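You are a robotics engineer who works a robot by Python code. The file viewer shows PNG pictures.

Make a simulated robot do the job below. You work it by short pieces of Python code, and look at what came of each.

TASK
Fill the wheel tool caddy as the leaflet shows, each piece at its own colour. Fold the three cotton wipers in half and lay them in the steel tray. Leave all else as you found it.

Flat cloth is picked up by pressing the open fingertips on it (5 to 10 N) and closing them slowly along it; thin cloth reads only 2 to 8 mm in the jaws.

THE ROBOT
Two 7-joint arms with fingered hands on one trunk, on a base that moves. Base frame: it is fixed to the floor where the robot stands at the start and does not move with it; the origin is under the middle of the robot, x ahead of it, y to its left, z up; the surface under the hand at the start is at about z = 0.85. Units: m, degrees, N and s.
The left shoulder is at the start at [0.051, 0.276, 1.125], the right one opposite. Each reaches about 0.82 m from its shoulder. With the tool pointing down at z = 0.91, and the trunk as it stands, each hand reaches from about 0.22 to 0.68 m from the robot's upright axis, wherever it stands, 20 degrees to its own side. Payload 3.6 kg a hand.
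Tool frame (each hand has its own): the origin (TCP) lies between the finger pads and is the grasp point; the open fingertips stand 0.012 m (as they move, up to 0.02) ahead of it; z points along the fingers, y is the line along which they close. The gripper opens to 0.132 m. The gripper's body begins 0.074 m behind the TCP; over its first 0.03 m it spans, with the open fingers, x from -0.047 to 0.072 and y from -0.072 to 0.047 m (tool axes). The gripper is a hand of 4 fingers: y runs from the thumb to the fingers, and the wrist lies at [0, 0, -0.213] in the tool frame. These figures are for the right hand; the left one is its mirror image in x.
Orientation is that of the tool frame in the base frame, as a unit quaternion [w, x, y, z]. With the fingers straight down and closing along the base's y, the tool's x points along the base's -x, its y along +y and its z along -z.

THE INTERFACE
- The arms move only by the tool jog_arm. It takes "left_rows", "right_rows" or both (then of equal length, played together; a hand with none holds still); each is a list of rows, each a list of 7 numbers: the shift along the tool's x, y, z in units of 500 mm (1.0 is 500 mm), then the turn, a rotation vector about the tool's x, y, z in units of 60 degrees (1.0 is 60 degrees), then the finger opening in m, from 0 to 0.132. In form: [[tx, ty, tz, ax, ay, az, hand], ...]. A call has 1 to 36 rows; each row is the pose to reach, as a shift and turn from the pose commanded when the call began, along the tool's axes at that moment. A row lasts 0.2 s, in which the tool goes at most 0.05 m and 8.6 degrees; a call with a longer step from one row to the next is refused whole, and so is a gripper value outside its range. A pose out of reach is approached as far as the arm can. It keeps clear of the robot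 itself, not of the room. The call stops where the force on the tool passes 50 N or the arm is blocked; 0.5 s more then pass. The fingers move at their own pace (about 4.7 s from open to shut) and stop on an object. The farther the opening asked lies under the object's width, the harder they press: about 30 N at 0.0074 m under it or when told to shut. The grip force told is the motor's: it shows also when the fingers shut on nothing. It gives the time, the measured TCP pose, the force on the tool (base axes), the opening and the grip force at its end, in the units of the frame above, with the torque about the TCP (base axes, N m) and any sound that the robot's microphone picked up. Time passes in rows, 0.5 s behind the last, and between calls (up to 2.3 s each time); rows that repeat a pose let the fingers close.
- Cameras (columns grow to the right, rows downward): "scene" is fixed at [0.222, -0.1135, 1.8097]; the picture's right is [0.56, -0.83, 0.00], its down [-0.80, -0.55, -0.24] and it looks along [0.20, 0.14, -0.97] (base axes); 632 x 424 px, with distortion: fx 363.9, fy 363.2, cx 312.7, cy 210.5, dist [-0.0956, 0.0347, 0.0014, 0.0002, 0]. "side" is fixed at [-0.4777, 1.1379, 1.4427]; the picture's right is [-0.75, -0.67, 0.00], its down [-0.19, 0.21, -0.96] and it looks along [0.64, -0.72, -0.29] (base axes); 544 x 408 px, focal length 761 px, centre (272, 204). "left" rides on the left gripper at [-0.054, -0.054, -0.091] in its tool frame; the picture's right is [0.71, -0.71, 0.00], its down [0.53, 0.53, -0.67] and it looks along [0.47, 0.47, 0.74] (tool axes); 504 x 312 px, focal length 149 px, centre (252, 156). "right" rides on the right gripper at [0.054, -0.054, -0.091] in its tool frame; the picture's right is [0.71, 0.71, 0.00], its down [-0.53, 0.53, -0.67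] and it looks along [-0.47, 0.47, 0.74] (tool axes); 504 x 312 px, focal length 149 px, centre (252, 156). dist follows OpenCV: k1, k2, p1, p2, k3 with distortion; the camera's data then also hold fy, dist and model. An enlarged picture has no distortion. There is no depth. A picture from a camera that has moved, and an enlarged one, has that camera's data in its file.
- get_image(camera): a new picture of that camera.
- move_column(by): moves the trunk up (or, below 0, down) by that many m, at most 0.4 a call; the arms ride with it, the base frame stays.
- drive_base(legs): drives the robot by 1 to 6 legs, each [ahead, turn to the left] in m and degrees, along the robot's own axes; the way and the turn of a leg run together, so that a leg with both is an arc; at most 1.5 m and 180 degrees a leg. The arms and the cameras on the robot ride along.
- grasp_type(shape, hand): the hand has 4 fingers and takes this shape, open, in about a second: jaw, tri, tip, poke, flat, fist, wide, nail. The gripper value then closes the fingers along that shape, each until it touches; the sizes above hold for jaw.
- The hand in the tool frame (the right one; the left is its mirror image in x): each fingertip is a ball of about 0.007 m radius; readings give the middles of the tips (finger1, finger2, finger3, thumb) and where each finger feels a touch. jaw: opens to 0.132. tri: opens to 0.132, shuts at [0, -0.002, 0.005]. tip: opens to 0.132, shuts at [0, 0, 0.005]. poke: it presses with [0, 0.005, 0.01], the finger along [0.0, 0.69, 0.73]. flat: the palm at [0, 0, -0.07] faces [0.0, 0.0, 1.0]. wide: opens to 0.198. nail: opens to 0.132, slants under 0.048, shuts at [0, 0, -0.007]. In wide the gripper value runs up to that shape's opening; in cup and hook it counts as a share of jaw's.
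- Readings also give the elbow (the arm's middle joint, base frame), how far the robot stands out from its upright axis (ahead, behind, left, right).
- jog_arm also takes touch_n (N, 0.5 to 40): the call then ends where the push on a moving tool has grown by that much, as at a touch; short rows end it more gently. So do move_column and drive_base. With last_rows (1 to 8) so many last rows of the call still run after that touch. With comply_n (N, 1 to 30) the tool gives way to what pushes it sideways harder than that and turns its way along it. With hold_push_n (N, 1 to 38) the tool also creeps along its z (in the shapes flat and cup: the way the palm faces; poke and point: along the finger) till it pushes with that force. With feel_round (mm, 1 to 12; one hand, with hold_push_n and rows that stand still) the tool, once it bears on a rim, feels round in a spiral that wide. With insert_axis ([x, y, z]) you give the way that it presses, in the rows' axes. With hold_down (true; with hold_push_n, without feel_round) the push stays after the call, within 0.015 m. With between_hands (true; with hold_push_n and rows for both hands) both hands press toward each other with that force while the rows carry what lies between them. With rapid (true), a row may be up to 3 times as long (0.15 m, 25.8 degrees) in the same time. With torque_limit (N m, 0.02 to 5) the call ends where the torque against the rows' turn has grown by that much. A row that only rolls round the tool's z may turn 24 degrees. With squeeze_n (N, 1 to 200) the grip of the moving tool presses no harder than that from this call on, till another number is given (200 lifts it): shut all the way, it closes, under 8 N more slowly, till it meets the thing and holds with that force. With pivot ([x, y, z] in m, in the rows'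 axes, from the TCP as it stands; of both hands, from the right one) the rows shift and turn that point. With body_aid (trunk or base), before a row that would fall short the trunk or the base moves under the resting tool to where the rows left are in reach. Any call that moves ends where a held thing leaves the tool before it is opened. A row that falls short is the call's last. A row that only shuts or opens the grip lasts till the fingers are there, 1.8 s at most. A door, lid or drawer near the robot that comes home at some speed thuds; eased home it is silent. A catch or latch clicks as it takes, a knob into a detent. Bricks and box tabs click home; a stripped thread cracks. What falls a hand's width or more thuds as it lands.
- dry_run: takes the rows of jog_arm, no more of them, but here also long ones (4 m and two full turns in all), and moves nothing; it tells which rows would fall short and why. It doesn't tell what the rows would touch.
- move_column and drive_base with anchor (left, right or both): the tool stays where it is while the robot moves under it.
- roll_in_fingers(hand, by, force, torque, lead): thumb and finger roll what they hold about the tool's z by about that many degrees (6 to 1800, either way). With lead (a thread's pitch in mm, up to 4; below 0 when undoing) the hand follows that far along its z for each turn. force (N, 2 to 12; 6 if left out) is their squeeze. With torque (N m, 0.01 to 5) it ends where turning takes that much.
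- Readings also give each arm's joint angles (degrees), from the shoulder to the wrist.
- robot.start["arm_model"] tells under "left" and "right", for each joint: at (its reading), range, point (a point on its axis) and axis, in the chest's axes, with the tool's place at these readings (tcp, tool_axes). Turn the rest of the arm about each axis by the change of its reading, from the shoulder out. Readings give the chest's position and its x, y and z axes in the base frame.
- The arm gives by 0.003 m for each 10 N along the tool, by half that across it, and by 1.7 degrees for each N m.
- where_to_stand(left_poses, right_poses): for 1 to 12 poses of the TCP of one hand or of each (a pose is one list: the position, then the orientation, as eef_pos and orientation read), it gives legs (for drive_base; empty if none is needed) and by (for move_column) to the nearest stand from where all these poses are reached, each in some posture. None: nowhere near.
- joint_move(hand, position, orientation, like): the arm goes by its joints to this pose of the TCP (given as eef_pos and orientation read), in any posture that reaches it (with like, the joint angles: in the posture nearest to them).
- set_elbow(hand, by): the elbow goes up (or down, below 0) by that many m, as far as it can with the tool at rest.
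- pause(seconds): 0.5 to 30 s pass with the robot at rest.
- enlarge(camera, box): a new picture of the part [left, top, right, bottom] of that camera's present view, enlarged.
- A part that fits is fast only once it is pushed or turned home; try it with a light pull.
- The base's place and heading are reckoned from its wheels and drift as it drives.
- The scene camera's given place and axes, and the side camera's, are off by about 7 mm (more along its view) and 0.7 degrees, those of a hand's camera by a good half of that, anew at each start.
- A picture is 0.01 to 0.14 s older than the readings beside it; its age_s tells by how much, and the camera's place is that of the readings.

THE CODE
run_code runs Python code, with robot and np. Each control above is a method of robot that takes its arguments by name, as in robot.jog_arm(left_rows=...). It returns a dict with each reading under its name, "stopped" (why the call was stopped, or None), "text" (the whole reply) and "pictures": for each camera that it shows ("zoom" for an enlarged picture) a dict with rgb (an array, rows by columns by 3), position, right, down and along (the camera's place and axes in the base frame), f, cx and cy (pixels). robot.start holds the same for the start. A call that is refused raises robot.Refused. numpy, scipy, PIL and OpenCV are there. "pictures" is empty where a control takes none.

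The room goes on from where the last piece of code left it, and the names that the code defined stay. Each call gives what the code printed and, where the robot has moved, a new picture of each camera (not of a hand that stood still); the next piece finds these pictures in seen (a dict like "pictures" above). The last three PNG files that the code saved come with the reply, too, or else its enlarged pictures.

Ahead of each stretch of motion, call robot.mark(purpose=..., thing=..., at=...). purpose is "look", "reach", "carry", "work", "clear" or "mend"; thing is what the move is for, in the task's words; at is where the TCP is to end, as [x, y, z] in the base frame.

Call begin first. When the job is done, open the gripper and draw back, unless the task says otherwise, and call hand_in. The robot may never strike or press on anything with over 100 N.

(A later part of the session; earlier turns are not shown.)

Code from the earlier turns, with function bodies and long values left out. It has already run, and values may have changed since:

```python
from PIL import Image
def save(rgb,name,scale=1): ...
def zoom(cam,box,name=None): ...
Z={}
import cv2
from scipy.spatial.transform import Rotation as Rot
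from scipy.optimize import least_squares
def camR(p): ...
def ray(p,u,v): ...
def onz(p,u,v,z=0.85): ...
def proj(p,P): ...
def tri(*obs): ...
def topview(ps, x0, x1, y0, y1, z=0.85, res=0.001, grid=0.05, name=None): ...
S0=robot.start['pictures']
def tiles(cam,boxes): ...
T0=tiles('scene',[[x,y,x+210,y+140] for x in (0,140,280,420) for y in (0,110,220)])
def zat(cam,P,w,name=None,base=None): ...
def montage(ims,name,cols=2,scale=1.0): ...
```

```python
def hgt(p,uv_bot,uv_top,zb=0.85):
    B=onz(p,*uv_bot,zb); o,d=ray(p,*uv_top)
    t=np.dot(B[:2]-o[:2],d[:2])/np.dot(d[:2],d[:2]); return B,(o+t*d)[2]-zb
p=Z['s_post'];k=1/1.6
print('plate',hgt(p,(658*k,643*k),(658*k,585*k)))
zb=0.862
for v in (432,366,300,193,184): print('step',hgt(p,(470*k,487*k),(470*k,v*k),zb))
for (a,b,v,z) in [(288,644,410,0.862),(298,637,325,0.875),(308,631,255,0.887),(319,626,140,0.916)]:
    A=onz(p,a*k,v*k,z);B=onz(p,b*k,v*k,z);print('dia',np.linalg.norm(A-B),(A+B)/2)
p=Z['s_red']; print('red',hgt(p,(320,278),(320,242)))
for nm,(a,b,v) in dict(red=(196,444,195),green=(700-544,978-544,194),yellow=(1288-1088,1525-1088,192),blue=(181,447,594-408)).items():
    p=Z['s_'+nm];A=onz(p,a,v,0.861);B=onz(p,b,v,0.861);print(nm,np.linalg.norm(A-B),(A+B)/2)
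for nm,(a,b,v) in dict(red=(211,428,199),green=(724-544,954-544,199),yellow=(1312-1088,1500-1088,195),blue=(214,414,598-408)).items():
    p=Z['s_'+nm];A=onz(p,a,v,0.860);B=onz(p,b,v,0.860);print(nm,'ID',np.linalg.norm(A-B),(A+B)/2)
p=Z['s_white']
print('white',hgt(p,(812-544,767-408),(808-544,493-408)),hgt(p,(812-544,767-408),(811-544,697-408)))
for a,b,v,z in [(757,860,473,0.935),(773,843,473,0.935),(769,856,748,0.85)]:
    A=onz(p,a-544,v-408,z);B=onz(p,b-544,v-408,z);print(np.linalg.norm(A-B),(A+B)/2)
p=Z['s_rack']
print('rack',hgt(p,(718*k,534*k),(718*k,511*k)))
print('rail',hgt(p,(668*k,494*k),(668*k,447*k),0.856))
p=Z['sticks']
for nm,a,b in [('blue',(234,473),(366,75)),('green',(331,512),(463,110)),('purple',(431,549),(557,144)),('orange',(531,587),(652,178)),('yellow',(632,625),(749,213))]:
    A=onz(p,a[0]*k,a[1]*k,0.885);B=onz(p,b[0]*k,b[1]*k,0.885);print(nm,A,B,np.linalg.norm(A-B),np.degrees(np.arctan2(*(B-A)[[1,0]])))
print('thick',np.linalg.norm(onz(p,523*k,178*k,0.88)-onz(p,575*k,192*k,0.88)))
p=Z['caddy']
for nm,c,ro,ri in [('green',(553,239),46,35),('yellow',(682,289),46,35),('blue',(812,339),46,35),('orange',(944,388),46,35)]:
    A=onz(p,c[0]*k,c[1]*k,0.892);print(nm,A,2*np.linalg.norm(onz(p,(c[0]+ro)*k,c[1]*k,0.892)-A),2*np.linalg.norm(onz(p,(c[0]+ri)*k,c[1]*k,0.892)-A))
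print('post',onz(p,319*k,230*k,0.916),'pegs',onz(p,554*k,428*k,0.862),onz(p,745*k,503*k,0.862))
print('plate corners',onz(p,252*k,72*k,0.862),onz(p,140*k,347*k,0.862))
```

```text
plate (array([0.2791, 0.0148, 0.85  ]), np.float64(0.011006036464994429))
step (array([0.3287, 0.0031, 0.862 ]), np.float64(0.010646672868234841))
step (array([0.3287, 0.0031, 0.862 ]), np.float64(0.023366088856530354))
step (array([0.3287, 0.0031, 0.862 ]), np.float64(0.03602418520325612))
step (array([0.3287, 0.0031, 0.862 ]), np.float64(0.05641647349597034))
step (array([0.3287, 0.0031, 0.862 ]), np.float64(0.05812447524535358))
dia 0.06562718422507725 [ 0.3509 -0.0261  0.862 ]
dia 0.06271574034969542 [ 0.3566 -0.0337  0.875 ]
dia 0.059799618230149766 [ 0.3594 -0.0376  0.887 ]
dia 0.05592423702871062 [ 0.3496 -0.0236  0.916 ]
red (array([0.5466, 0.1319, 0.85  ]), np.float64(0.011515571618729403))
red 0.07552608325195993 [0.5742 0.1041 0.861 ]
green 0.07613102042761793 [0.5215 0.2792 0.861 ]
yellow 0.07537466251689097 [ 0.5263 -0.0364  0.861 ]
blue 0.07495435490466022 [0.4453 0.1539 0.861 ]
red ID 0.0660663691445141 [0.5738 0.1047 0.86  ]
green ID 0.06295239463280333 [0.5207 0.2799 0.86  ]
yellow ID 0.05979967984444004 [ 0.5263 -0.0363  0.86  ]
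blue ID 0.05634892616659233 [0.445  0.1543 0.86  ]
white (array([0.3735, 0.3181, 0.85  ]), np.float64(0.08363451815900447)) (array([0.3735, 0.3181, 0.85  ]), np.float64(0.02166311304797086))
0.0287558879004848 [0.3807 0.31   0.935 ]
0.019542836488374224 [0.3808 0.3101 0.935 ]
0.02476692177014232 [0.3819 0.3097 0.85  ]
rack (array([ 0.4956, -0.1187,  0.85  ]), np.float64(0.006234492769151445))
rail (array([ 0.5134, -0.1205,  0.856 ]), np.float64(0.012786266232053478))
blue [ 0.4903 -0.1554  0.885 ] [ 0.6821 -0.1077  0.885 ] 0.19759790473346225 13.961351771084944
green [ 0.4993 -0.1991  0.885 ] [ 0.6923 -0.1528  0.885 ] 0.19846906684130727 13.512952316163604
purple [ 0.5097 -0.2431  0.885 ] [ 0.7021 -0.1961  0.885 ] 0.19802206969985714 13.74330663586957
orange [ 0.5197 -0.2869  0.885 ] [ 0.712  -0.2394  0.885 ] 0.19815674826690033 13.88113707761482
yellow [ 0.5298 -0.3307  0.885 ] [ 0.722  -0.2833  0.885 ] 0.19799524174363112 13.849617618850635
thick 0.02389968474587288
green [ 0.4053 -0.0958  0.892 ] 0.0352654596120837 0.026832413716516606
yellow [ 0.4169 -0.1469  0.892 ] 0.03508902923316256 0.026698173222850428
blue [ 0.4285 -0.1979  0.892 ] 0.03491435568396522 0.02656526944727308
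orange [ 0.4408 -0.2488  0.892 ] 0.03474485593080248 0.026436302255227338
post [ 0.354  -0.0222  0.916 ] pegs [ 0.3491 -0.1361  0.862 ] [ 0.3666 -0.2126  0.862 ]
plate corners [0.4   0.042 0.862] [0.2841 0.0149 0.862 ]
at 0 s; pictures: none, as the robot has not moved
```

```python
from scipy.spatial.transform import Slerp
ST=dict(robot.start)
LOG=[]
def upd(r,show=True,hands=('left','right')):
    for k,v in r.items():
        if k not in('pictures',): ST[k]=v
    LOG.append({k:v for k,v in r.items() if k!='pictures'})
    if show:
        s='t=%.1f stopped=%s'%(r.get('t',-1),r.get('stopped'))
        for h in hands:
            if h+'_eef_pos' in r:
                s+='\n %s p=%s q=%s F=%s T=%s w=%.4f g=%.1f'%(h,np.array(r[h+'_eef_pos']),np.array(r[h+'_orientation']),r[h+'_contact_force'],r[h+'_wrist_torque'],r[h+'_width'],r[h+'_grasp_force'])
        known=set(robot.start.keys())
        ex={k:v for k,v in r.items() if k not in known}
        if ex: s+='\n extra %s'%ex
        print(s)
    return r
def q2R(q): return Rot.from_quat([q[1],q[2],q[3],q[0]])
def R2q(R): q=R.as_quat(); return [q[3],q[0],q[1],q[2]]
def pose(h): return np.array(ST[h+'_eef_pos'],float),q2R(ST[h+'_orientation'])
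DOWN=Rot.from_matrix(np.diag([-1.,1,-1]))
def Rz(a): return Rot.from_euler('z',a,degrees=True)
def down(yaw=0): return Rz(yaw)*DOWN
def slerp(A,B,t): return A*Rot.from_rotvec((A.inv()*B).as_rotvec()*t)
def lerp(a,b,t): return (a[0]+(b[0]-a[0])*t,slerp(a[1],b[1],t))
GRIP={'left':0.132,'right':0.132}
def W(p=None,R=None,g=None,v=0.2,b=0.03,w=38): return dict(p=None if p is None else np.array(p,float),R=R,g=g,v=v,b=b,w=w)
def plan(h,wps,start=None,acc=0.45,g0=None):
    p0,R0=start if start is not None else pose(h)
    P=[(p0,R0)];G=[GRIP[h] if g0 is None else g0];V=[None];B=[0];WW=[None]
    for w in wps:
        P.append((P[-1][0] if w['p'] is None else w['p'],P[-1][1] if w['R'] is None else w['R']))
        G.append(G[-1] if w['g'] is None else w['g']);V.append(w['v']);B.append(w['b']);WW.append(w['w'])
    KA=0.3 # m per rad
    dist=lambda a,b:max(np.linalg.norm(a[0]-b[0]),KA*(a[1].inv()*b[1]).magnitude())
    L=[None]+[max(dist(P[i-1],P[i]),1e-6) for i in range(1,len(P))]
    pts=[(P[0],G[1],V[1],WW[1])];n=len(P)-1
    for i in range(1,n+1):
        t0=0 if i==1 else min(B[i-1]/L[i],0.5); t1=1 if i==n else 1-min(B[i]/L[i],0.5)
        m=max(2,int(L[i]*(t1-t0)/0.002))
        for t in np.linspace(t0,t1,m+1)[1:]: pts.append((lerp(P[i-1],P[i],t),G[i],V[i],WW[i]))
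        if i<n and B[i]>0:
            a=lerp(P[i-1],P[i],t1);c=lerp(P[i],P[i+1],min(B[i]/L[i+1],0.5))
            for t in np.linspace(0,1,16)[1:]:
                j=i if t<0.5 else i+1
                pts.append((lerp(lerp(a,P[i],t),lerp(P[i],c,t),t),G[j],V[j],WW[j]))
    N=len(pts);ds=np.array([max(dist(pts[i][0],pts[i+1][0]),1e-9) for i in range(N-1)])
    vm=np.zeros(N)
    for i in range(1,N):
        dl=np.linalg.norm(pts[i][0][0]-pts[i-1][0][0]);da=np.degrees((pts[i][0][1].inv()*pts[i-1][0][1]).magnitude())
        vm[i]=ds[i-1]/max(dl/pts[i][2],da/pts[i][3],1e-9)
    vm[0]=0.02;vm[-1]=min(vm[-1],0.02)
    for i in range(1,N): vm[i]=min(vm[i],np.sqrt(vm[i-1]**2+2*acc*ds[i-1]))
    for i in range(N-2,-1,-1): vm[i]=min(vm[i],np.sqrt(vm[i+1]**2+2*acc*ds[i]))
    T=np.concatenate([[0],np.cumsum(ds/np.maximum(0.5*(vm[1:]+vm[:-1]),1e-4))])
    return dict(T=T,pts=pts)
def sample(pl,nr=None):
    T,pts=pl['T'],pl['pts']
    if nr is None: nr=max(1,int(np.ceil(T[-1]/0.2)))
    out=[]
    for t in np.linspace(0,T[-1],nr+1)[1:]:
        i=min(max(np.searchsorted(T,t)-1,0),len(T)-2)
        a=lerp(pts[i][0],pts[i+1][0],(t-T[i])/max(T[i+1]-T[i],1e-12)); out.append((a[0],a[1],pts[i+1][1]))
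    return out
def torows(seq,ref):
    p0,R0=ref
    return [[float(x) for x in list(R0.inv().apply(p-p0)/0.5)+list(np.degrees((R0.inv()*R).as_rotvec())/60)+[g]] for p,R,g in seq]
def go(left=None,right=None,dry=False,show=True,hold=0,sync=False,**kw):
    seqs={};pls={h:plan(h,w) for h,w in(('left',left),('right',right)) if w}
    nr=max(max(1,int(np.ceil(p['T'][-1]/0.2))) for p in pls.values())
    for h,p in pls.items():
        s=sample(p,nr if sync else None); seqs[h]=s+[s[-1]]*(nr-len(s)+hold)
    nr+=hold
    if dry:
        idx=np.unique(np.linspace(0,nr-1,min(nr,36)).round().astype(int))
        r=robot.dry_run(**{h+'_rows':torows([s[i] for i in idx],pose(h)) for h,s in seqs.items()}); print(nr,'rows:',r['text']); return r
    refs={h:pose(h) for h in seqs}
    nch=int(np.ceil(nr/36));cut=np.linspace(0,nr,nch+1).round().astype(int)
    for a,b in zip(cut[:-1],cut[1:]):
        r=robot.jog_arm(**{h+'_rows':torows(s[a:b],refs[h]) for h,s in seqs.items()},**kw)
        for h,s in seqs.items(): GRIP[h]=s[b-1][2]; refs[h]=(s[b-1][0],s[b-1][1])
        upd(r,show and (b==nr or r['stopped'] is not None),tuple(seqs))
        if r['stopped']: break
    return r
def grip(h,g,n=1,**kw):
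    r=robot.jog_arm(**{h+'_rows':[[0,0,0,0,0,0,g]]*n},**kw); GRIP[h]=g; return upd(r,True,(h,))
def mark(purpose,thing,at): robot.mark(purpose=purpose,thing=thing,at=[float(x) for x in at])
# first estimates from the left camera
p=Z['l1'];k=1/1.6
print('blue ring L',onz(p,299*k,260*k,0.862),' corner',onz(p,452*k,207*k,0.862),onz(p,574*k,290*k,0.862),'peg',onz(p,787*k,27*k,0.885))
print('red ring edge',onz(p,180*k,128*k,0.862),onz(p,222*k,60*k,0.862),onz(p,78*k,30*k,0.862))
p=Z['r2']
for nm,c in dict(purple=(262,113),orange=(381,165),blue=(484,212),yellow=(577,255)).items(): print(nm,onz(p,c[0]*k,c[1]*k,0.892))
print('yellow ring R',onz(p,517*k,380*k,0.862))
go(left=[W([0.582,0.11,0.93],down(0),0.1)],dry=True)
go(left=[W([0.582,0.11,0.865],down(0),0.1),W([0.354,-0.022,0.95]),W([0.354,-0.022,0.875]),W([0.527,0.283,0.865]),W([0.533,-0.037,0.865])],dry=True)
```

```text
blue ring L [0.452  0.1341 0.862 ]  corner [0.396  0.0256 0.862 ] [ 0.278  -0.0016  0.862 ] peg [ 0.3449 -0.1504  0.885 ]
red ring edge [0.5505 0.1131 0.862 ] [0.546  0.0643 0.862 ] [0.6072 0.1074 0.862 ]
purple [ 0.4531 -0.3135  0.892 ]
orange [ 0.441  -0.2648  0.892 ]
blue [ 0.4299 -0.2161  0.892 ]
yellow [ 0.4188 -0.166   0.892 ]
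yellow ring R [ 0.5346 -0.0621  0.862 ]
8 rows: every row is in reach
left fingertips at the last pose, as now bent (base frame): [[0.654, 0.11, 0.927], [0.581, 0.183, 0.927], [0.508, 0.11, 0.926], [0.581, 0.037, 0.927]]
32 rows: every row is in reach
left fingertips at the last pose, as now bent (base frame): [[0.605, -0.037, 0.862], [0.532, 0.036, 0.862], [0.459, -0.037, 0.861], [0.532, -0.11, 0.862]]
at 0 s; pictures: scene, side
```

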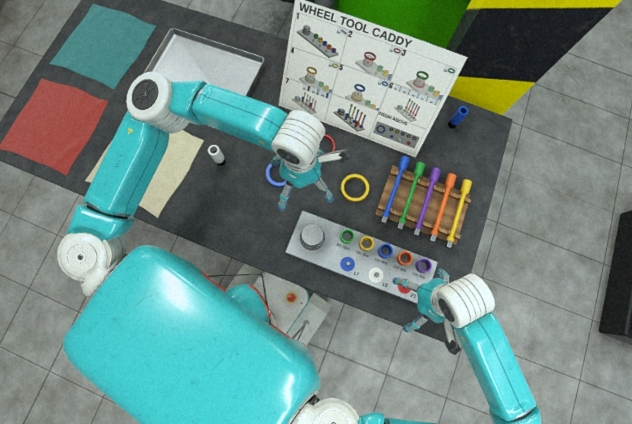

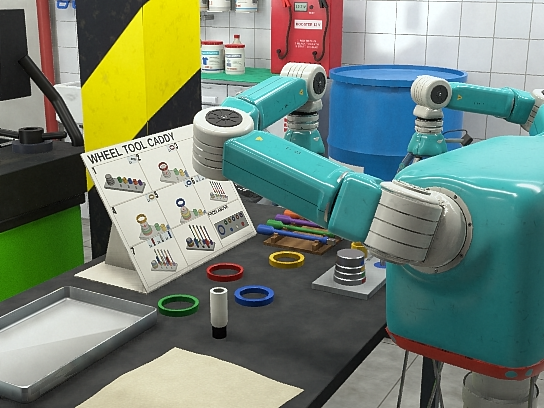

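```python
from scipy.ndimage import map_coordinates, gaussian_filter
def labimg(p,s=0.8):
    key='_lab%.1f'%s
    if key not in p:
        L=cv2.cvtColor(np.ascontiguousarray(p['rgb']).astype(np.uint8),cv2.COLOR_RGB2LAB).astype(float)
        p[key]=np.stack([gaussian_filter(L[...,i],s) for i in range(3)],-1)*np.array([0.6,1,1])
    return p[key]
def basis(n):
    n=np.array(n,float);n/=np.linalg.norm(n);a=np.cross(n,[0,1,0]) if abs(n[1])<0.9 else np.cross(n,[1,0,0]);a/=np.linalg.norm(a);return -a,np.cross(n,-a),n
def circ(C,r,th,n=(0,0,1)):
    a,b,_=basis(n);return np.asarray(C)+r*(np.cos(th)[:,None]*a+np.sin(th)[:,None]*b)
def edges(p,uv,nrm,search,wsig=None):
    L=labimg(p);ts=np.arange(-search-1,search+1.01,0.5)
    pts=uv[:,None,:]+ts[None,:,None]*nrm[:,None,:]
    tg=np.stack([-nrm[:,1],nrm[:,0]],-1)
    vals=sum(np.stack([map_coordinates(L[...,i],[pts[...,1]+o*tg[:,None,1],pts[...,0]+o*tg[:,None,0]],order=1,mode='nearest') for i in range(3)],-1) for o in(-1.5,0,1.5))/3
    g=np.linalg.norm(vals[:,2:]-vals[:,:-2],axis=-1);tt=ts[1:-1]
    gw=g*np.exp(-0.5*(tt/(wsig or search))**2)
    j=np.clip(gw.argmax(1),1,len(tt)-2);I=np.arange(len(uv))
    a,b,c=g[I,j-1],g[I,j],g[I,j+1];den=a-2*b+c
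    off=np.clip(np.where(np.abs(den)>1e-9,0.5*(a-c)/np.where(np.abs(den)>1e-9,den,1),0),-1,1)
    t=tt[j]+off*0.5;h,w=L.shape[:2];e=uv+t[:,None]*nrm
    ok=(e[:,0]>2)&(e[:,0]<w-3)&(e[:,1]>2)&(e[:,1]<h-3)
    return e,b*ok
def fitc(ps,C0,circs,free='xyz',searches=(12,8,5,3,2),gmin=3.0,n0=(0,0,1),draw=None,mask=None):
    # circs: (dz, r, vis[, (a0,a1)...]) ; vis all/near/far ; free among x y z r t(tilt)
    if isinstance(ps,dict): ps=[ps]
    x=np.zeros(6);idx=[i for i,c in enumerate('xyzr') if c in free]+([4,5] if 't' in free else [])
    a0,b0,n0=basis(n0);C0=np.array(C0,float)
    def model(x,c,th):
        n=n0+x[4]*a0+x[5]*b0;n=n/np.linalg.norm(n)
        return circ(C0+x[:3]+c[0]*n,c[1]+x[3],th,n)
    for s in searches:
        obs=[]
        for p in ps:
            for c in circs:
                th=np.radians(np.arange(0,360,3.));P=model(x,c,th);cen=P.mean(0)
                f=np.einsum('ij,ij->i',(P-cen)/c[1],(p['position']-P)/np.linalg.norm(p['position']-P,axis=1)[:,None])
                m=np.ones(len(th),bool) if c[2]=='all' else (f>0.03 if c[2]=='near' else f<-0.03)
                if len(c)>3: m&=np.any([((np.degrees(th)-a)%360)<=((b-a)%360) for a,b in c[3:]],0)
                th=th[m]
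                if len(th)==0: continue
                uv=proj(p,model(x,c,th));tg=proj(p,model(x,c,th+0.01))-uv;tg/=np.linalg.norm(tg,axis=1)[:,None]
                nr=np.stack([tg[:,1],-tg[:,0]],-1);e,g=edges(p,uv,nr,s);ok=g>gmin
                if mask is not None: ok&=mask(p,e)
                obs.append((p,c,th[ok],e[ok],nr[ok]))
        def res(y):
            xx=x.copy();xx[idx]=y
            return np.concatenate([np.einsum('ij,ij->i',proj(p,model(xx,c,th))-e,nr) for p,c,th,e,nr in obs if len(th)])
        sol=least_squares(res,x[idx],loss='cauchy',f_scale=max(0.5,s/5),x_scale=0.001);x[idx]=sol.x
    rr=res(x[idx]);n=n0+x[4]*a0+x[5]*b0
    out=dict(C=C0+x[:3],dr=x[3],n=n/np.linalg.norm(n),inl=int((abs(rr)<1).sum()),N=len(rr),med=float(np.median(abs(rr))))
    if draw is not None:
        for p in ps:
            if '_ov' not in p: p['_ov']=np.ascontiguousarray(p['rgb']).astype(np.uint8).copy()
        for p,c,th,e,nr in obs:
            for u,v in proj(p,model(x,c,th)): cv2.circle(p['_ov'],(int(round(u)),int(round(v))),0,(255,0,255),-1)
    return out
RING=[(0,0.038,'all'),(-0.012,0.038,'near')]
POST=[(0,0.0265,'far'),(-0.0015,0.028,'near'),(-0.058,0.0329,'near')]
def pr(nm,o): print(nm,o['C'],'dr %.4f'%o['dr'],'n',o['n'],o['inl'],'/',o['N'],'%.2f'%o['med'])
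ims=[]
for nm,C in dict(red=[0.5742,0.1041,0.861],green=[0.5215,0.2792,0.861],yellow=[0.5263,-0.0364,0.861],blue=[0.4453,0.1539,0.861]).items():
    o=fitc(Z['s_'+nm],C,[(0,0.038,'all'),(-0.0115,0.038,'near')],'xyr',draw=1);pr('side '+nm,o);ims.append(Z['s_'+nm]['_ov'])
Z['c_y']=zat('scene',[0.535,-0.037,0.86],100,None,S0['scene'])
o=fitc(Z['c_y'],[0.535,-0.037,0.862],[(0,0.038,'far'),(-0.012,0.038,'near')],'xyr',draw=1);pr('scene yellow',o);ims.append(Z['c_y']['_ov'])
Z['l_b']=zat('left',[0.452,0.134,0.86],100,None,S0['left'])
o=fitc(Z['l_b'],[0.452,0.134,0.862],RING,'xyr',draw=1);pr('left blue',o);ims.append(Z['l_b']['_ov'])
Z['l_r']=zoom('left',[90,0,200,68])
o=fitc(Z['l_r'],[0.576,0.088,0.862],RING,'xy',searches=(30,20,12,8,4,2),draw=1);pr('left red',o);ims.append(Z['l_r']['_ov'])
Z['r_y']=zat('right',[0.5346,-0.0621,0.86],84,None,S0['right'])
o=fitc(Z['r_y'],[0.5346,-0.0621,0.862],RING,'xyr',draw=1);pr('right yellow',o);ims.append(Z['r_y']['_ov'])
montage(ims,'a.png',3)
```

```text
side red [0.5743 0.1044 0.861 ] dr -0.0003 n [0. 0. 1.] 167 / 178 0.35
side green [0.5212 0.2796 0.861 ] dr -0.0002 n [0. 0. 1.] 159 / 178 0.37
side yellow [ 0.5261 -0.0358  0.861 ] dr -0.0003 n [0. 0. 1.] 172 / 178 0.32
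side blue [0.4461 0.1533 0.861 ] dr -0.0003 n [0. 0. 1.] 163 / 178 0.32
scene yellow [ 0.5373 -0.0387  0.862 ] dr -0.0010 n [0. 0. 1.] 74 / 112 0.71
left blue [0.4495 0.1373 0.862 ] dr -0.0001 n [0. 0. 1.] 166 / 168 0.10
left red [0.5785 0.087  0.862 ] dr 0.0000 n [0. 0. 1.] 107 / 110 0.29
right yellow [ 0.5362 -0.0604  0.862 ] dr -0.0006 n [0. 0. 1.] 175 / 175 0.29
at 0 s; pictures: a.png
```

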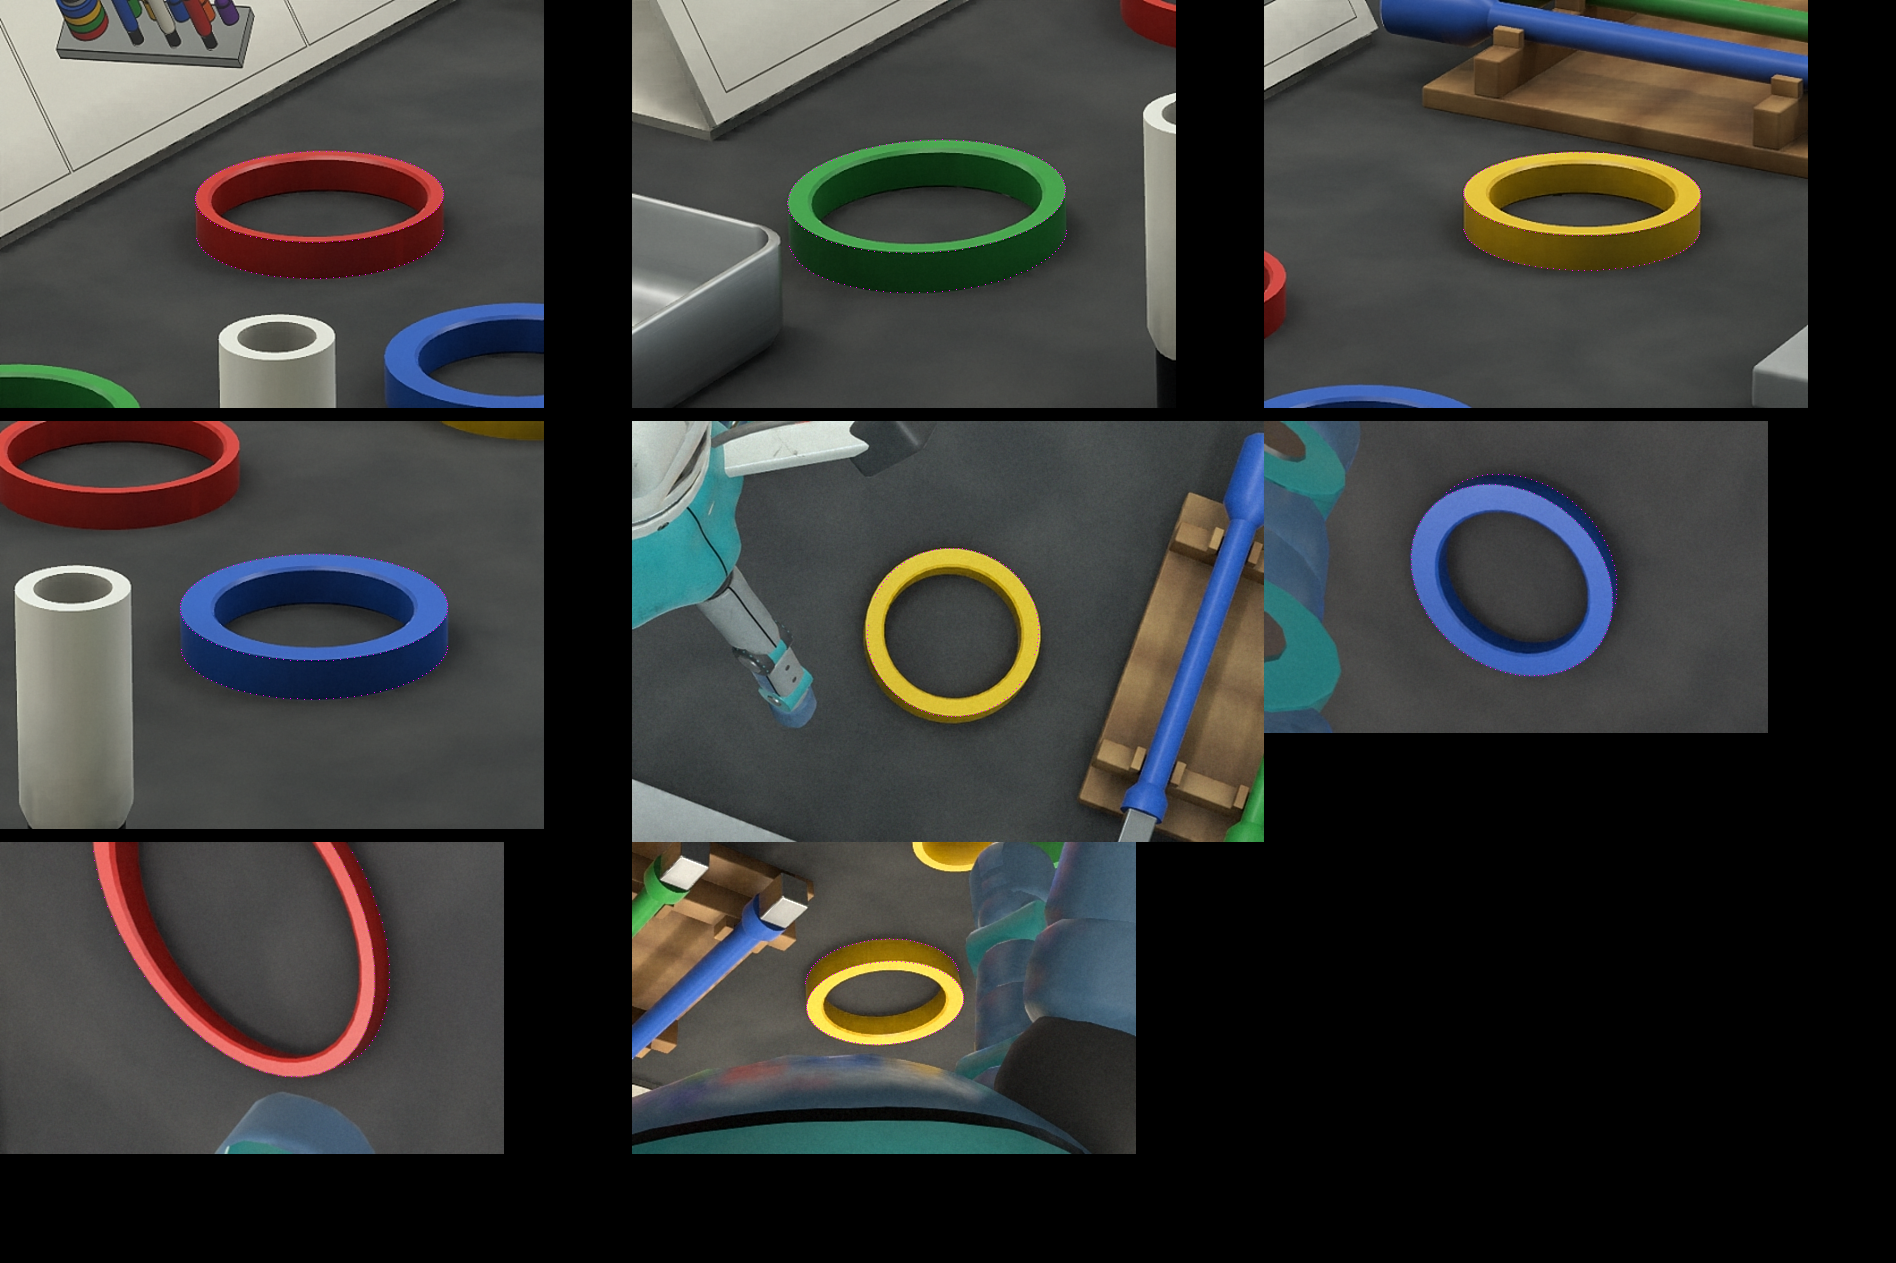

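```python
mark('reach','red ring',[0.5785,0.087,0.872])
r=go(left=[W([0.5785,0.087,0.945],down(0),0.1,b=0.05),W([0.5785,0.087,0.895],v=0.12)])
print(r['left_fingertips'],r['left_joint angles'],r['chest position'])
PL=r['pictures']['left'] if 'left' in r['pictures'] else None
print(r['pictures'].keys())
pl=zoom('left',[130,40,374,192]);ps=zat('side',[0.575,0.1,0.92],140,'b.png',S0['side'])
o=fitc(pl,[0.5785,0.087,0.862],RING,'xyz',searches=(20,12,8,4,2),draw=1);pr('red',o)
save(pl['_ov'],'a.png',2)
```

```text
t=3.0 stopped=None
 left p=[0.5778 0.0869 0.897 ] q=[-0.001  0.     1.     0.001] F=[0.0, 0.1, -0.1] T=[-0.04, 0.01, 0.0] w=0.0952 g=0.0
 extra {"left joints allow a turn about the tool's z of": [130.0, -210.0]}
[[-0.0577, 0.0001, 0.0055], [0.0005, 0.0569, 0.0057], [0.0576, 0.0001, 0.0055], [0.0003, -0.0563, 0.0051]] [91.0, 24.2, -75.5, 54.9, -88.2, 88.1, -41.5] [0.011, -0.0001, 1.1014]
dict_keys([])
red [0.5763 0.0932 0.8535] dr 0.0000 n [0. 0. 1.] 85 / 149 0.70
at 3 s; pictures: scene, left, side, b.png, a.png
```

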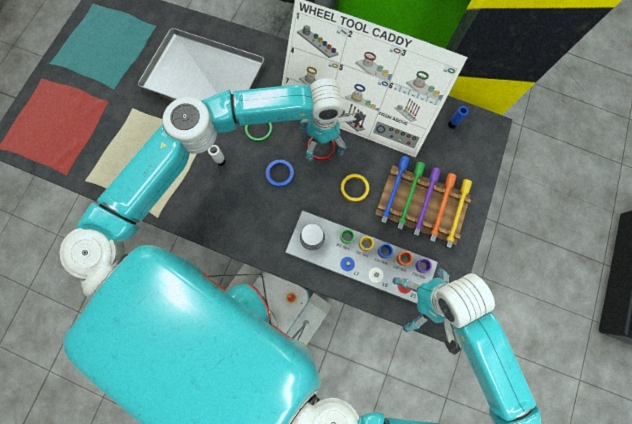

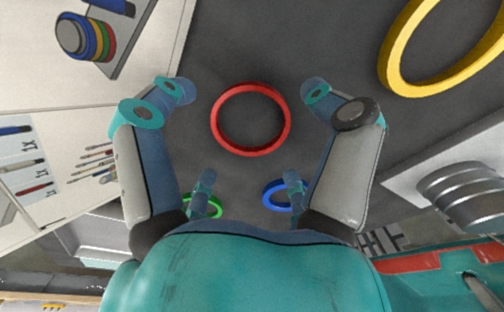

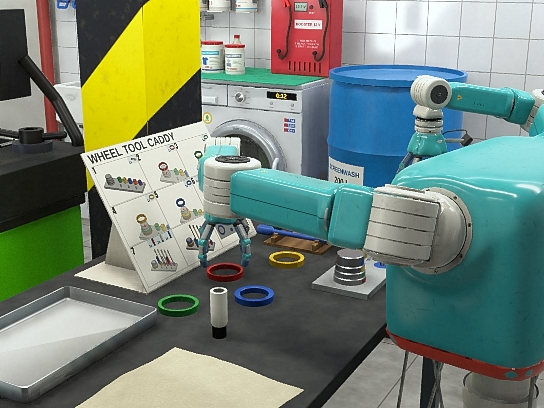

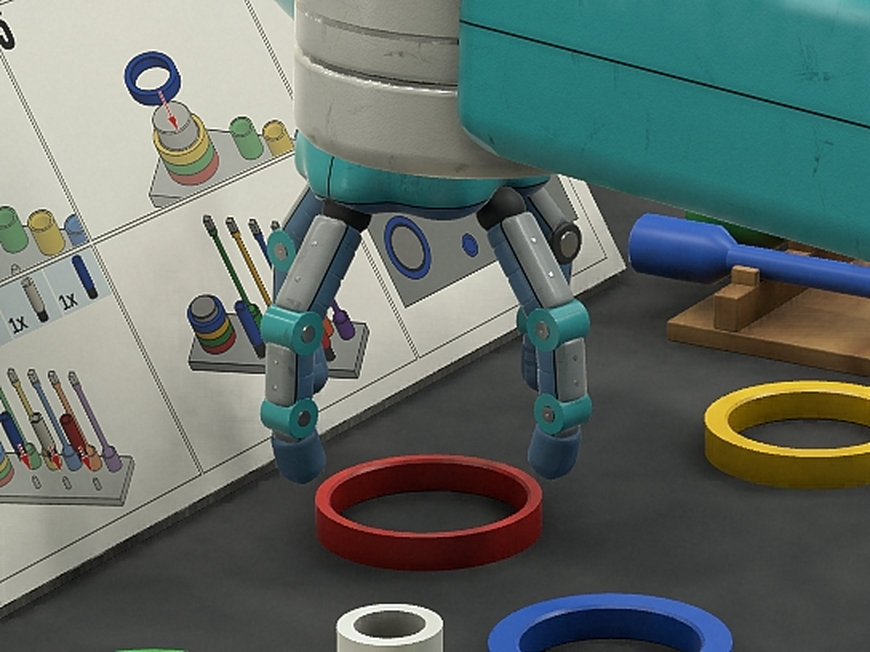

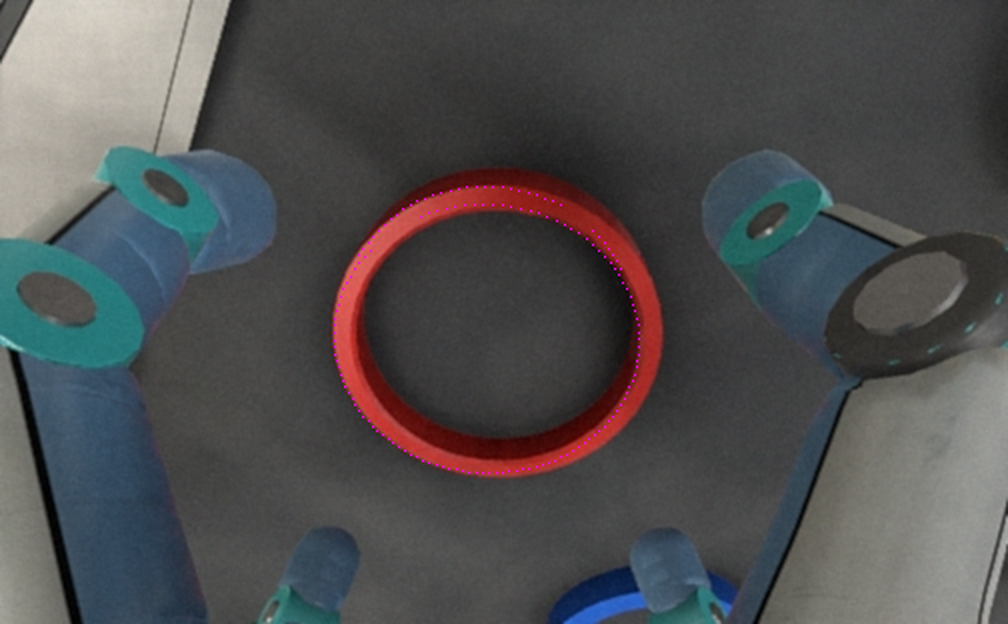

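```python
HUE=dict(red=0,orange=18,yellow=47,green=128,blue=222,purple=272)
def colmap(p,nm):
    key='_c'+nm
    if key not in p:
        im=np.stack([gaussian_filter(p['rgb'][...,i].astype(np.float32),0.7) for i in range(3)],-1)
        hsv=cv2.cvtColor(im/255,cv2.COLOR_RGB2HSV)
        if nm=='white': m=hsv[...,2]*(1-hsv[...,1])
        else:
            dh=np.abs((hsv[...,0]-HUE[nm]+180)%360-180)
            m=hsv[...,1]*np.clip((32-dh)/14,0,1)
            m=np.clip(m/0.8,0,1)
        p[key]=m*60
    return p[key]
def edges_c(p,uv,nrm,search,nm,sign=1):
    L=colmap(p,nm);ts=np.arange(-search-1,search+1.01,0.5)
    pts=uv[:,None,:]+ts[None,:,None]*nrm[:,None,:]
    vals=map_coordinates(L,[pts[...,1],pts[...,0]],order=1,mode='nearest')
    g=sign*(vals[:,:-2]-vals[:,2:]);tt=ts[1:-1]
    gw=g*np.exp(-0.5*(tt/search)**2)
    j=np.clip(gw.argmax(1),1,len(tt)-2);I=np.arange(len(uv))
    e=uv+tt[j][:,None]*nrm;h,w=L.shape[:2]
    ok=(e[:,0]>2)&(e[:,0]<w-3)&(e[:,1]>2)&(e[:,1]<h-3)
    return e,g[I,j]*ok
def fitc(ps,C0,circs,free='xyz',searches=(12,8,5,3,2),gmin=3.0,n0=(0,0,1),draw=1,mask=None,col=None,ncol=None):
    if isinstance(ps,dict): ps=[ps]
    x=np.zeros(6);idx=[i for i,c in enumerate('xyzr') if c in free]+([4,5] if 't' in free else [])
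    a0,b0,n0=basis(n0);C0=np.array(C0,float)
    def model(x,c,th):
        n=n0+x[4]*a0+x[5]*b0;n=n/np.linalg.norm(n)
        return circ(C0+x[:3]+c[0]*n,c[1]+x[3],th,n)
    for si,s in enumerate(searches):
        obs=[];usecol=col is not None and (si<(len(searches)-2 if ncol is None else ncol))
        for p in ps:
            for ci,c in enumerate(circs):
                th=np.radians(np.arange(0,360,3.));P=model(x,c,th);cen=P.mean(0)
                f=np.einsum('ij,ij->i',(P-cen)/c[1],(p['position']-P)/np.linalg.norm(p['position']-P,axis=1)[:,None])
                vis=c[2]
                if usecol and vis=='all': vis='far'
                m=np.ones(len(th),bool) if vis=='all' else (f>0.03 if vis=='near' else f<-0.03)
                if len(c)>3: m&=np.any([((np.degrees(th)-a)%360)<=((b-a)%360) for a,b in c[3:]],0)
                th=th[m]
                if len(th)==0: continue
                uv=proj(p,model(x,c,th));tg=proj(p,model(x,c,th+0.01))-uv;tg/=np.linalg.norm(tg,axis=1)[:,None]
                nr=np.stack([tg[:,1],-tg[:,0]],-1)
                nr*=np.sign(np.einsum('ij,ij->i',nr,uv-proj(p,cen)))[:,None]
                e,g=edges_c(p,uv,nr,s,col) if usecol else edges(p,uv,nr,s);ok=g>gmin
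                if mask is not None: ok&=mask(p,e)
                obs.append((p,c,th[ok],e[ok],nr[ok]))
        def res(y):
            xx=x.copy();xx[idx]=y
            return np.concatenate([np.einsum('ij,ij->i',proj(p,model(xx,c,th))-e,nr) for p,c,th,e,nr in obs if len(th)])
        sol=least_squares(res,x[idx],loss='cauchy',f_scale=max(0.5,s/4),x_scale=0.001);x[idx]=sol.x
    rr=res(x[idx]);n=n0+x[4]*a0+x[5]*b0
    out=dict(C=C0+x[:3],dr=x[3],n=n/np.linalg.norm(n),inl=int((abs(rr)<1).sum()),N=len(rr),med=float(np.median(abs(rr))))
    if draw:
        for p in ps:
            if '_ov' not in p: p['_ov']=np.ascontiguousarray(p['rgb']).astype(np.uint8).copy()
        for p,c,th,e,nr in obs:
            for u,v in proj(p,model(x,c,th)): cv2.circle(p['_ov'],(int(round(u)),int(round(v))),0,(0,255,255) if col in('red','purple','orange') else (255,0,255),-1)
    return out
pl.pop('_ov')
RING=[(0,0.0378,'all'),(-0.012,0.0378,'near')]
o=fitc(pl,[0.5785,0.087,0.862],RING,'xyz',searches=(25,15,8,4,3,2),col='red');pr('red',o)
save(pl['_ov'],'a.png',2)
T1=tiles('scene',[[x,y,x+150,y+100] for x in (0,100,200,300,400) for y in (0,70,140,210)])
topview(T1,0.0,0.85,0.0,1.15,res=0.001,name='b.png');
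ims=[]
for nm,C in dict(green=[0.53,0.29,0.862],blue=[0.455,0.158,0.862],yellow=[0.537,-0.039,0.862]).items():
    p=zat('scene',C,90,None,S0['scene']);o=fitc(p,C,[(0,0.0378,'far'),(-0.012,0.0378,'near')],'xy',searches=(25,15,8,4,3,2),col=nm);pr('scene '+nm,o);ims.append(p['_ov'])
p=zat('scene',[0.354,-0.022,0.9],90,None,S0['scene']);o=fitc(p,[0.354,-0.022,0.92],[(0,0.0265,'all')],'xyr');pr('scene post',o);ims.append(p['_ov'])
montage(ims,'c.png',2)
```

```text
red [0.5791 0.0863 0.8631] dr 0.0000 n [0. 0. 1.] 154 / 157 0.18
scene green [0.5298 0.2852 0.862 ] dr 0.0000 n [0. 0. 1.] 49 / 70 0.30
scene blue [0.4543 0.1565 0.862 ] dr 0.0000 n [0. 0. 1.] 57 / 112 0.93
scene yellow [ 0.5362 -0.0392  0.862 ] dr 0.0000 n [0. 0. 1.] 56 / 113 1.00
scene post [ 0.3534 -0.0226  0.92  ] dr 0.0003 n [0. 0. 1.] 120 / 120 0.07
at 3 s; pictures: a.png, b.png, c.png
```

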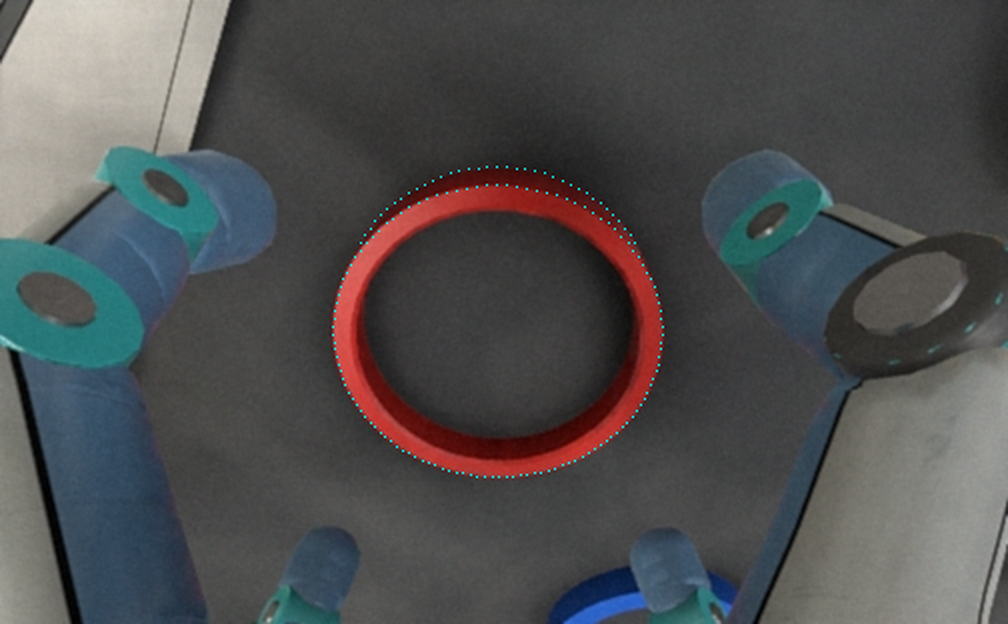

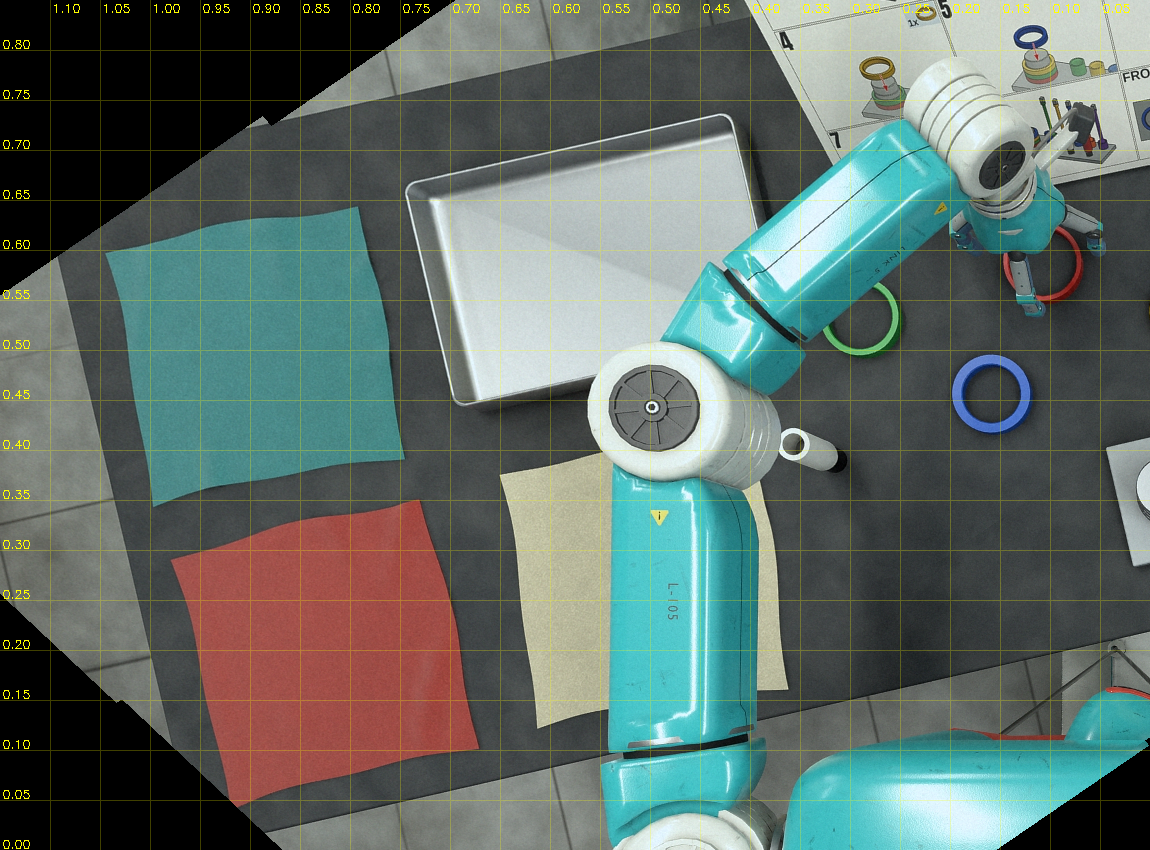

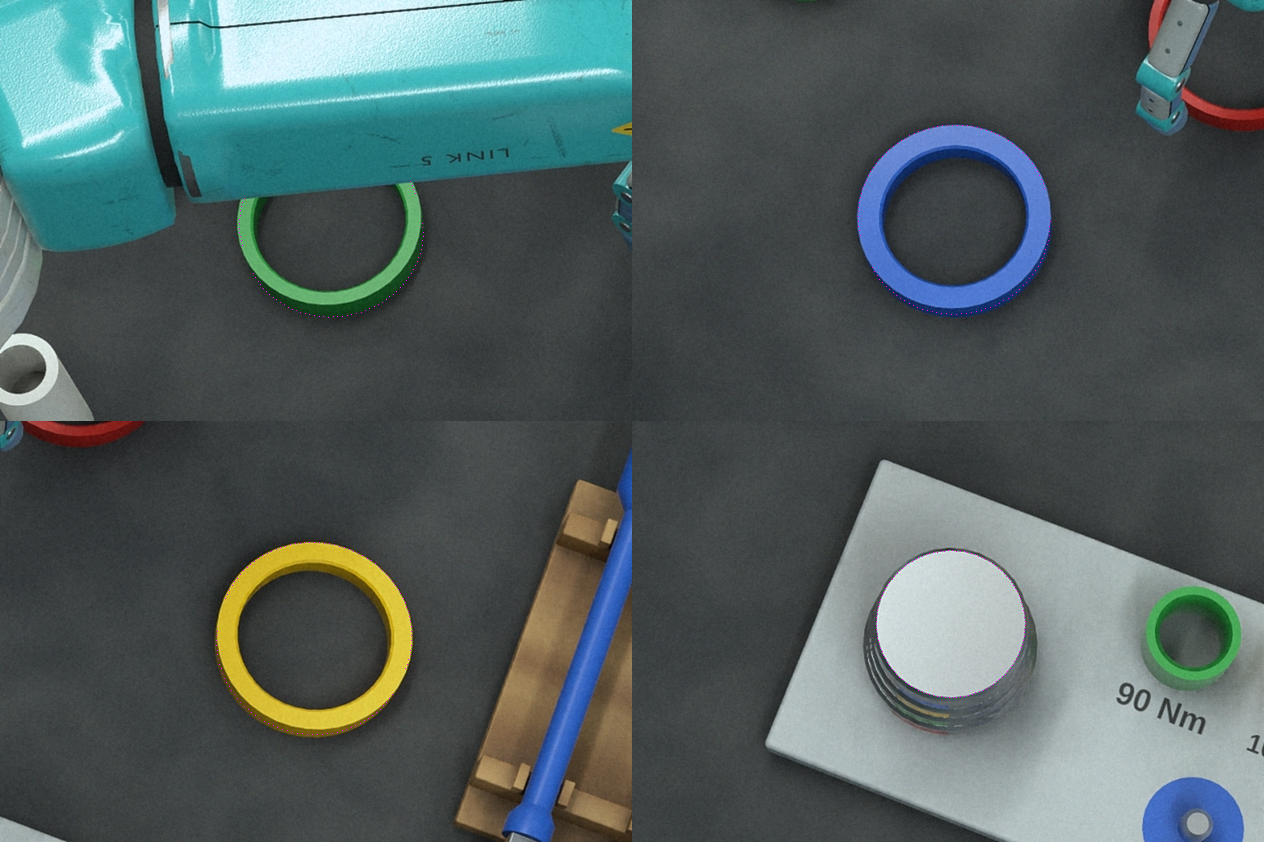

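```python
def tips_overlay(h,p,name=None,sc=2):
    P,R=pose(h);im=np.ascontiguousarray(p['rgb']).astype(np.uint8).copy()
    for t in ST[h+'_fingertips']:
        X=P+R.apply(t);u,v=proj(p,X);d=np.dot(X-p['position'],p['along'])
        cv2.circle(im,(int(round(u)),int(round(v))),int(round(p['f']*0.007/d)),(255,255,0),1)
    if name: save(im,name,sc)
    return im
tips_overlay('left',pl,'a.png')
r=go(left=[W([0.5790,0.0863,0.859],down(0),0.1,v=0.025)],touch_n=3)
print(r['text'])
zat('side',[0.575,0.1,0.88],100,'b.png',S0['side']);
```

```text
t=5.3 stopped=stopped in row 8 (left hand): the force on the tool changed by as much as was asked; the commanded pose now lies on the row's line, as far along as the tool got
 left p=[0.5787 0.0865 0.8645] q=[ 0.001 -0.001  1.    -0.002] F=[-0.3, 0.0, 0.2] T=[-0.02, -0.03, 0.01] w=0.0950 g=0.0
 extra {"left joints allow a turn about the tool's z of": [130.0, -210.0], 'stopped in row 8 (left hand)': "the force on the tool changed by as much as was asked; the commanded pose now lies on the row's line, as far along as the tool got"}
t: 5.3
left_eef_pos: [0.5787, 0.0865, 0.8645]
left_orientation: [0.001, -0.001, 1.0, -0.002]
left_contact_force: [-0.3, 0.0, 0.2]
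left_wrist_torque: [-0.02, -0.03, 0.01]
left_width: 0.095
left_grasp_force: 0.0
left_shape: jaw
left_fingertips: [[-0.0577, 0.0001, 0.0055], [0.0005, 0.0569, 0.0057], [0.0576, 0.0001, 0.0055], [0.0003, -0.0563, 0.0051]]
left_joint angles: [88.3, 23.0, -76.6, 53.9, -89.6, 84.9, -42.0]
left_elbow: [0.364, 0.2812, 1.104]
right_eef_pos: [0.3599, -0.3281, 0.9999]
right_orientation: [0.0, 0.003, 1.0, -0.003]
right_contact_force: [-0.2, 0.0, -0.1]
right_wrist_torque: [-0.01, -0.03, 0.0]
right_width: 0.1319
right_grasp_force: 0.2
right_shape: jaw
right_fingertips: [[0.0721, -0.0008, 0.0051], [-0.0004, 0.0724, 0.0051], [-0.0718, -0.0003, 0.0053], [0.0003, -0.0725, 0.0053]]
right_joint angles: [67.7, 83.8, -43.3, 125.0, -75.0, 100.4, 149.6]
right_elbow: [0.1909, -0.555, 1.156]
left joints allow a turn about the tool's z of: [130.0, -210.0]
trunk travel left (down, up): [-0.379, 0.297]
robot x, y, heading: [-0.0032, -0.001, 0.1]
stands out: [0.66, 0.25, 0.36, 0.62]
chest position: [0.0108, -0.0001, 1.1014]
chest axes: [[0.9988, 0.0, -0.0482], [0.0, 1.0, 0.0001], [0.0482, -0.0001, 0.9988]]
stopped in row 8 (left hand): the force on the tool changed by as much as was asked; the commanded pose now lies on the row's line, as far along as the tool got
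at 5 s; pictures: scene, left, side, a.png, b.png
```

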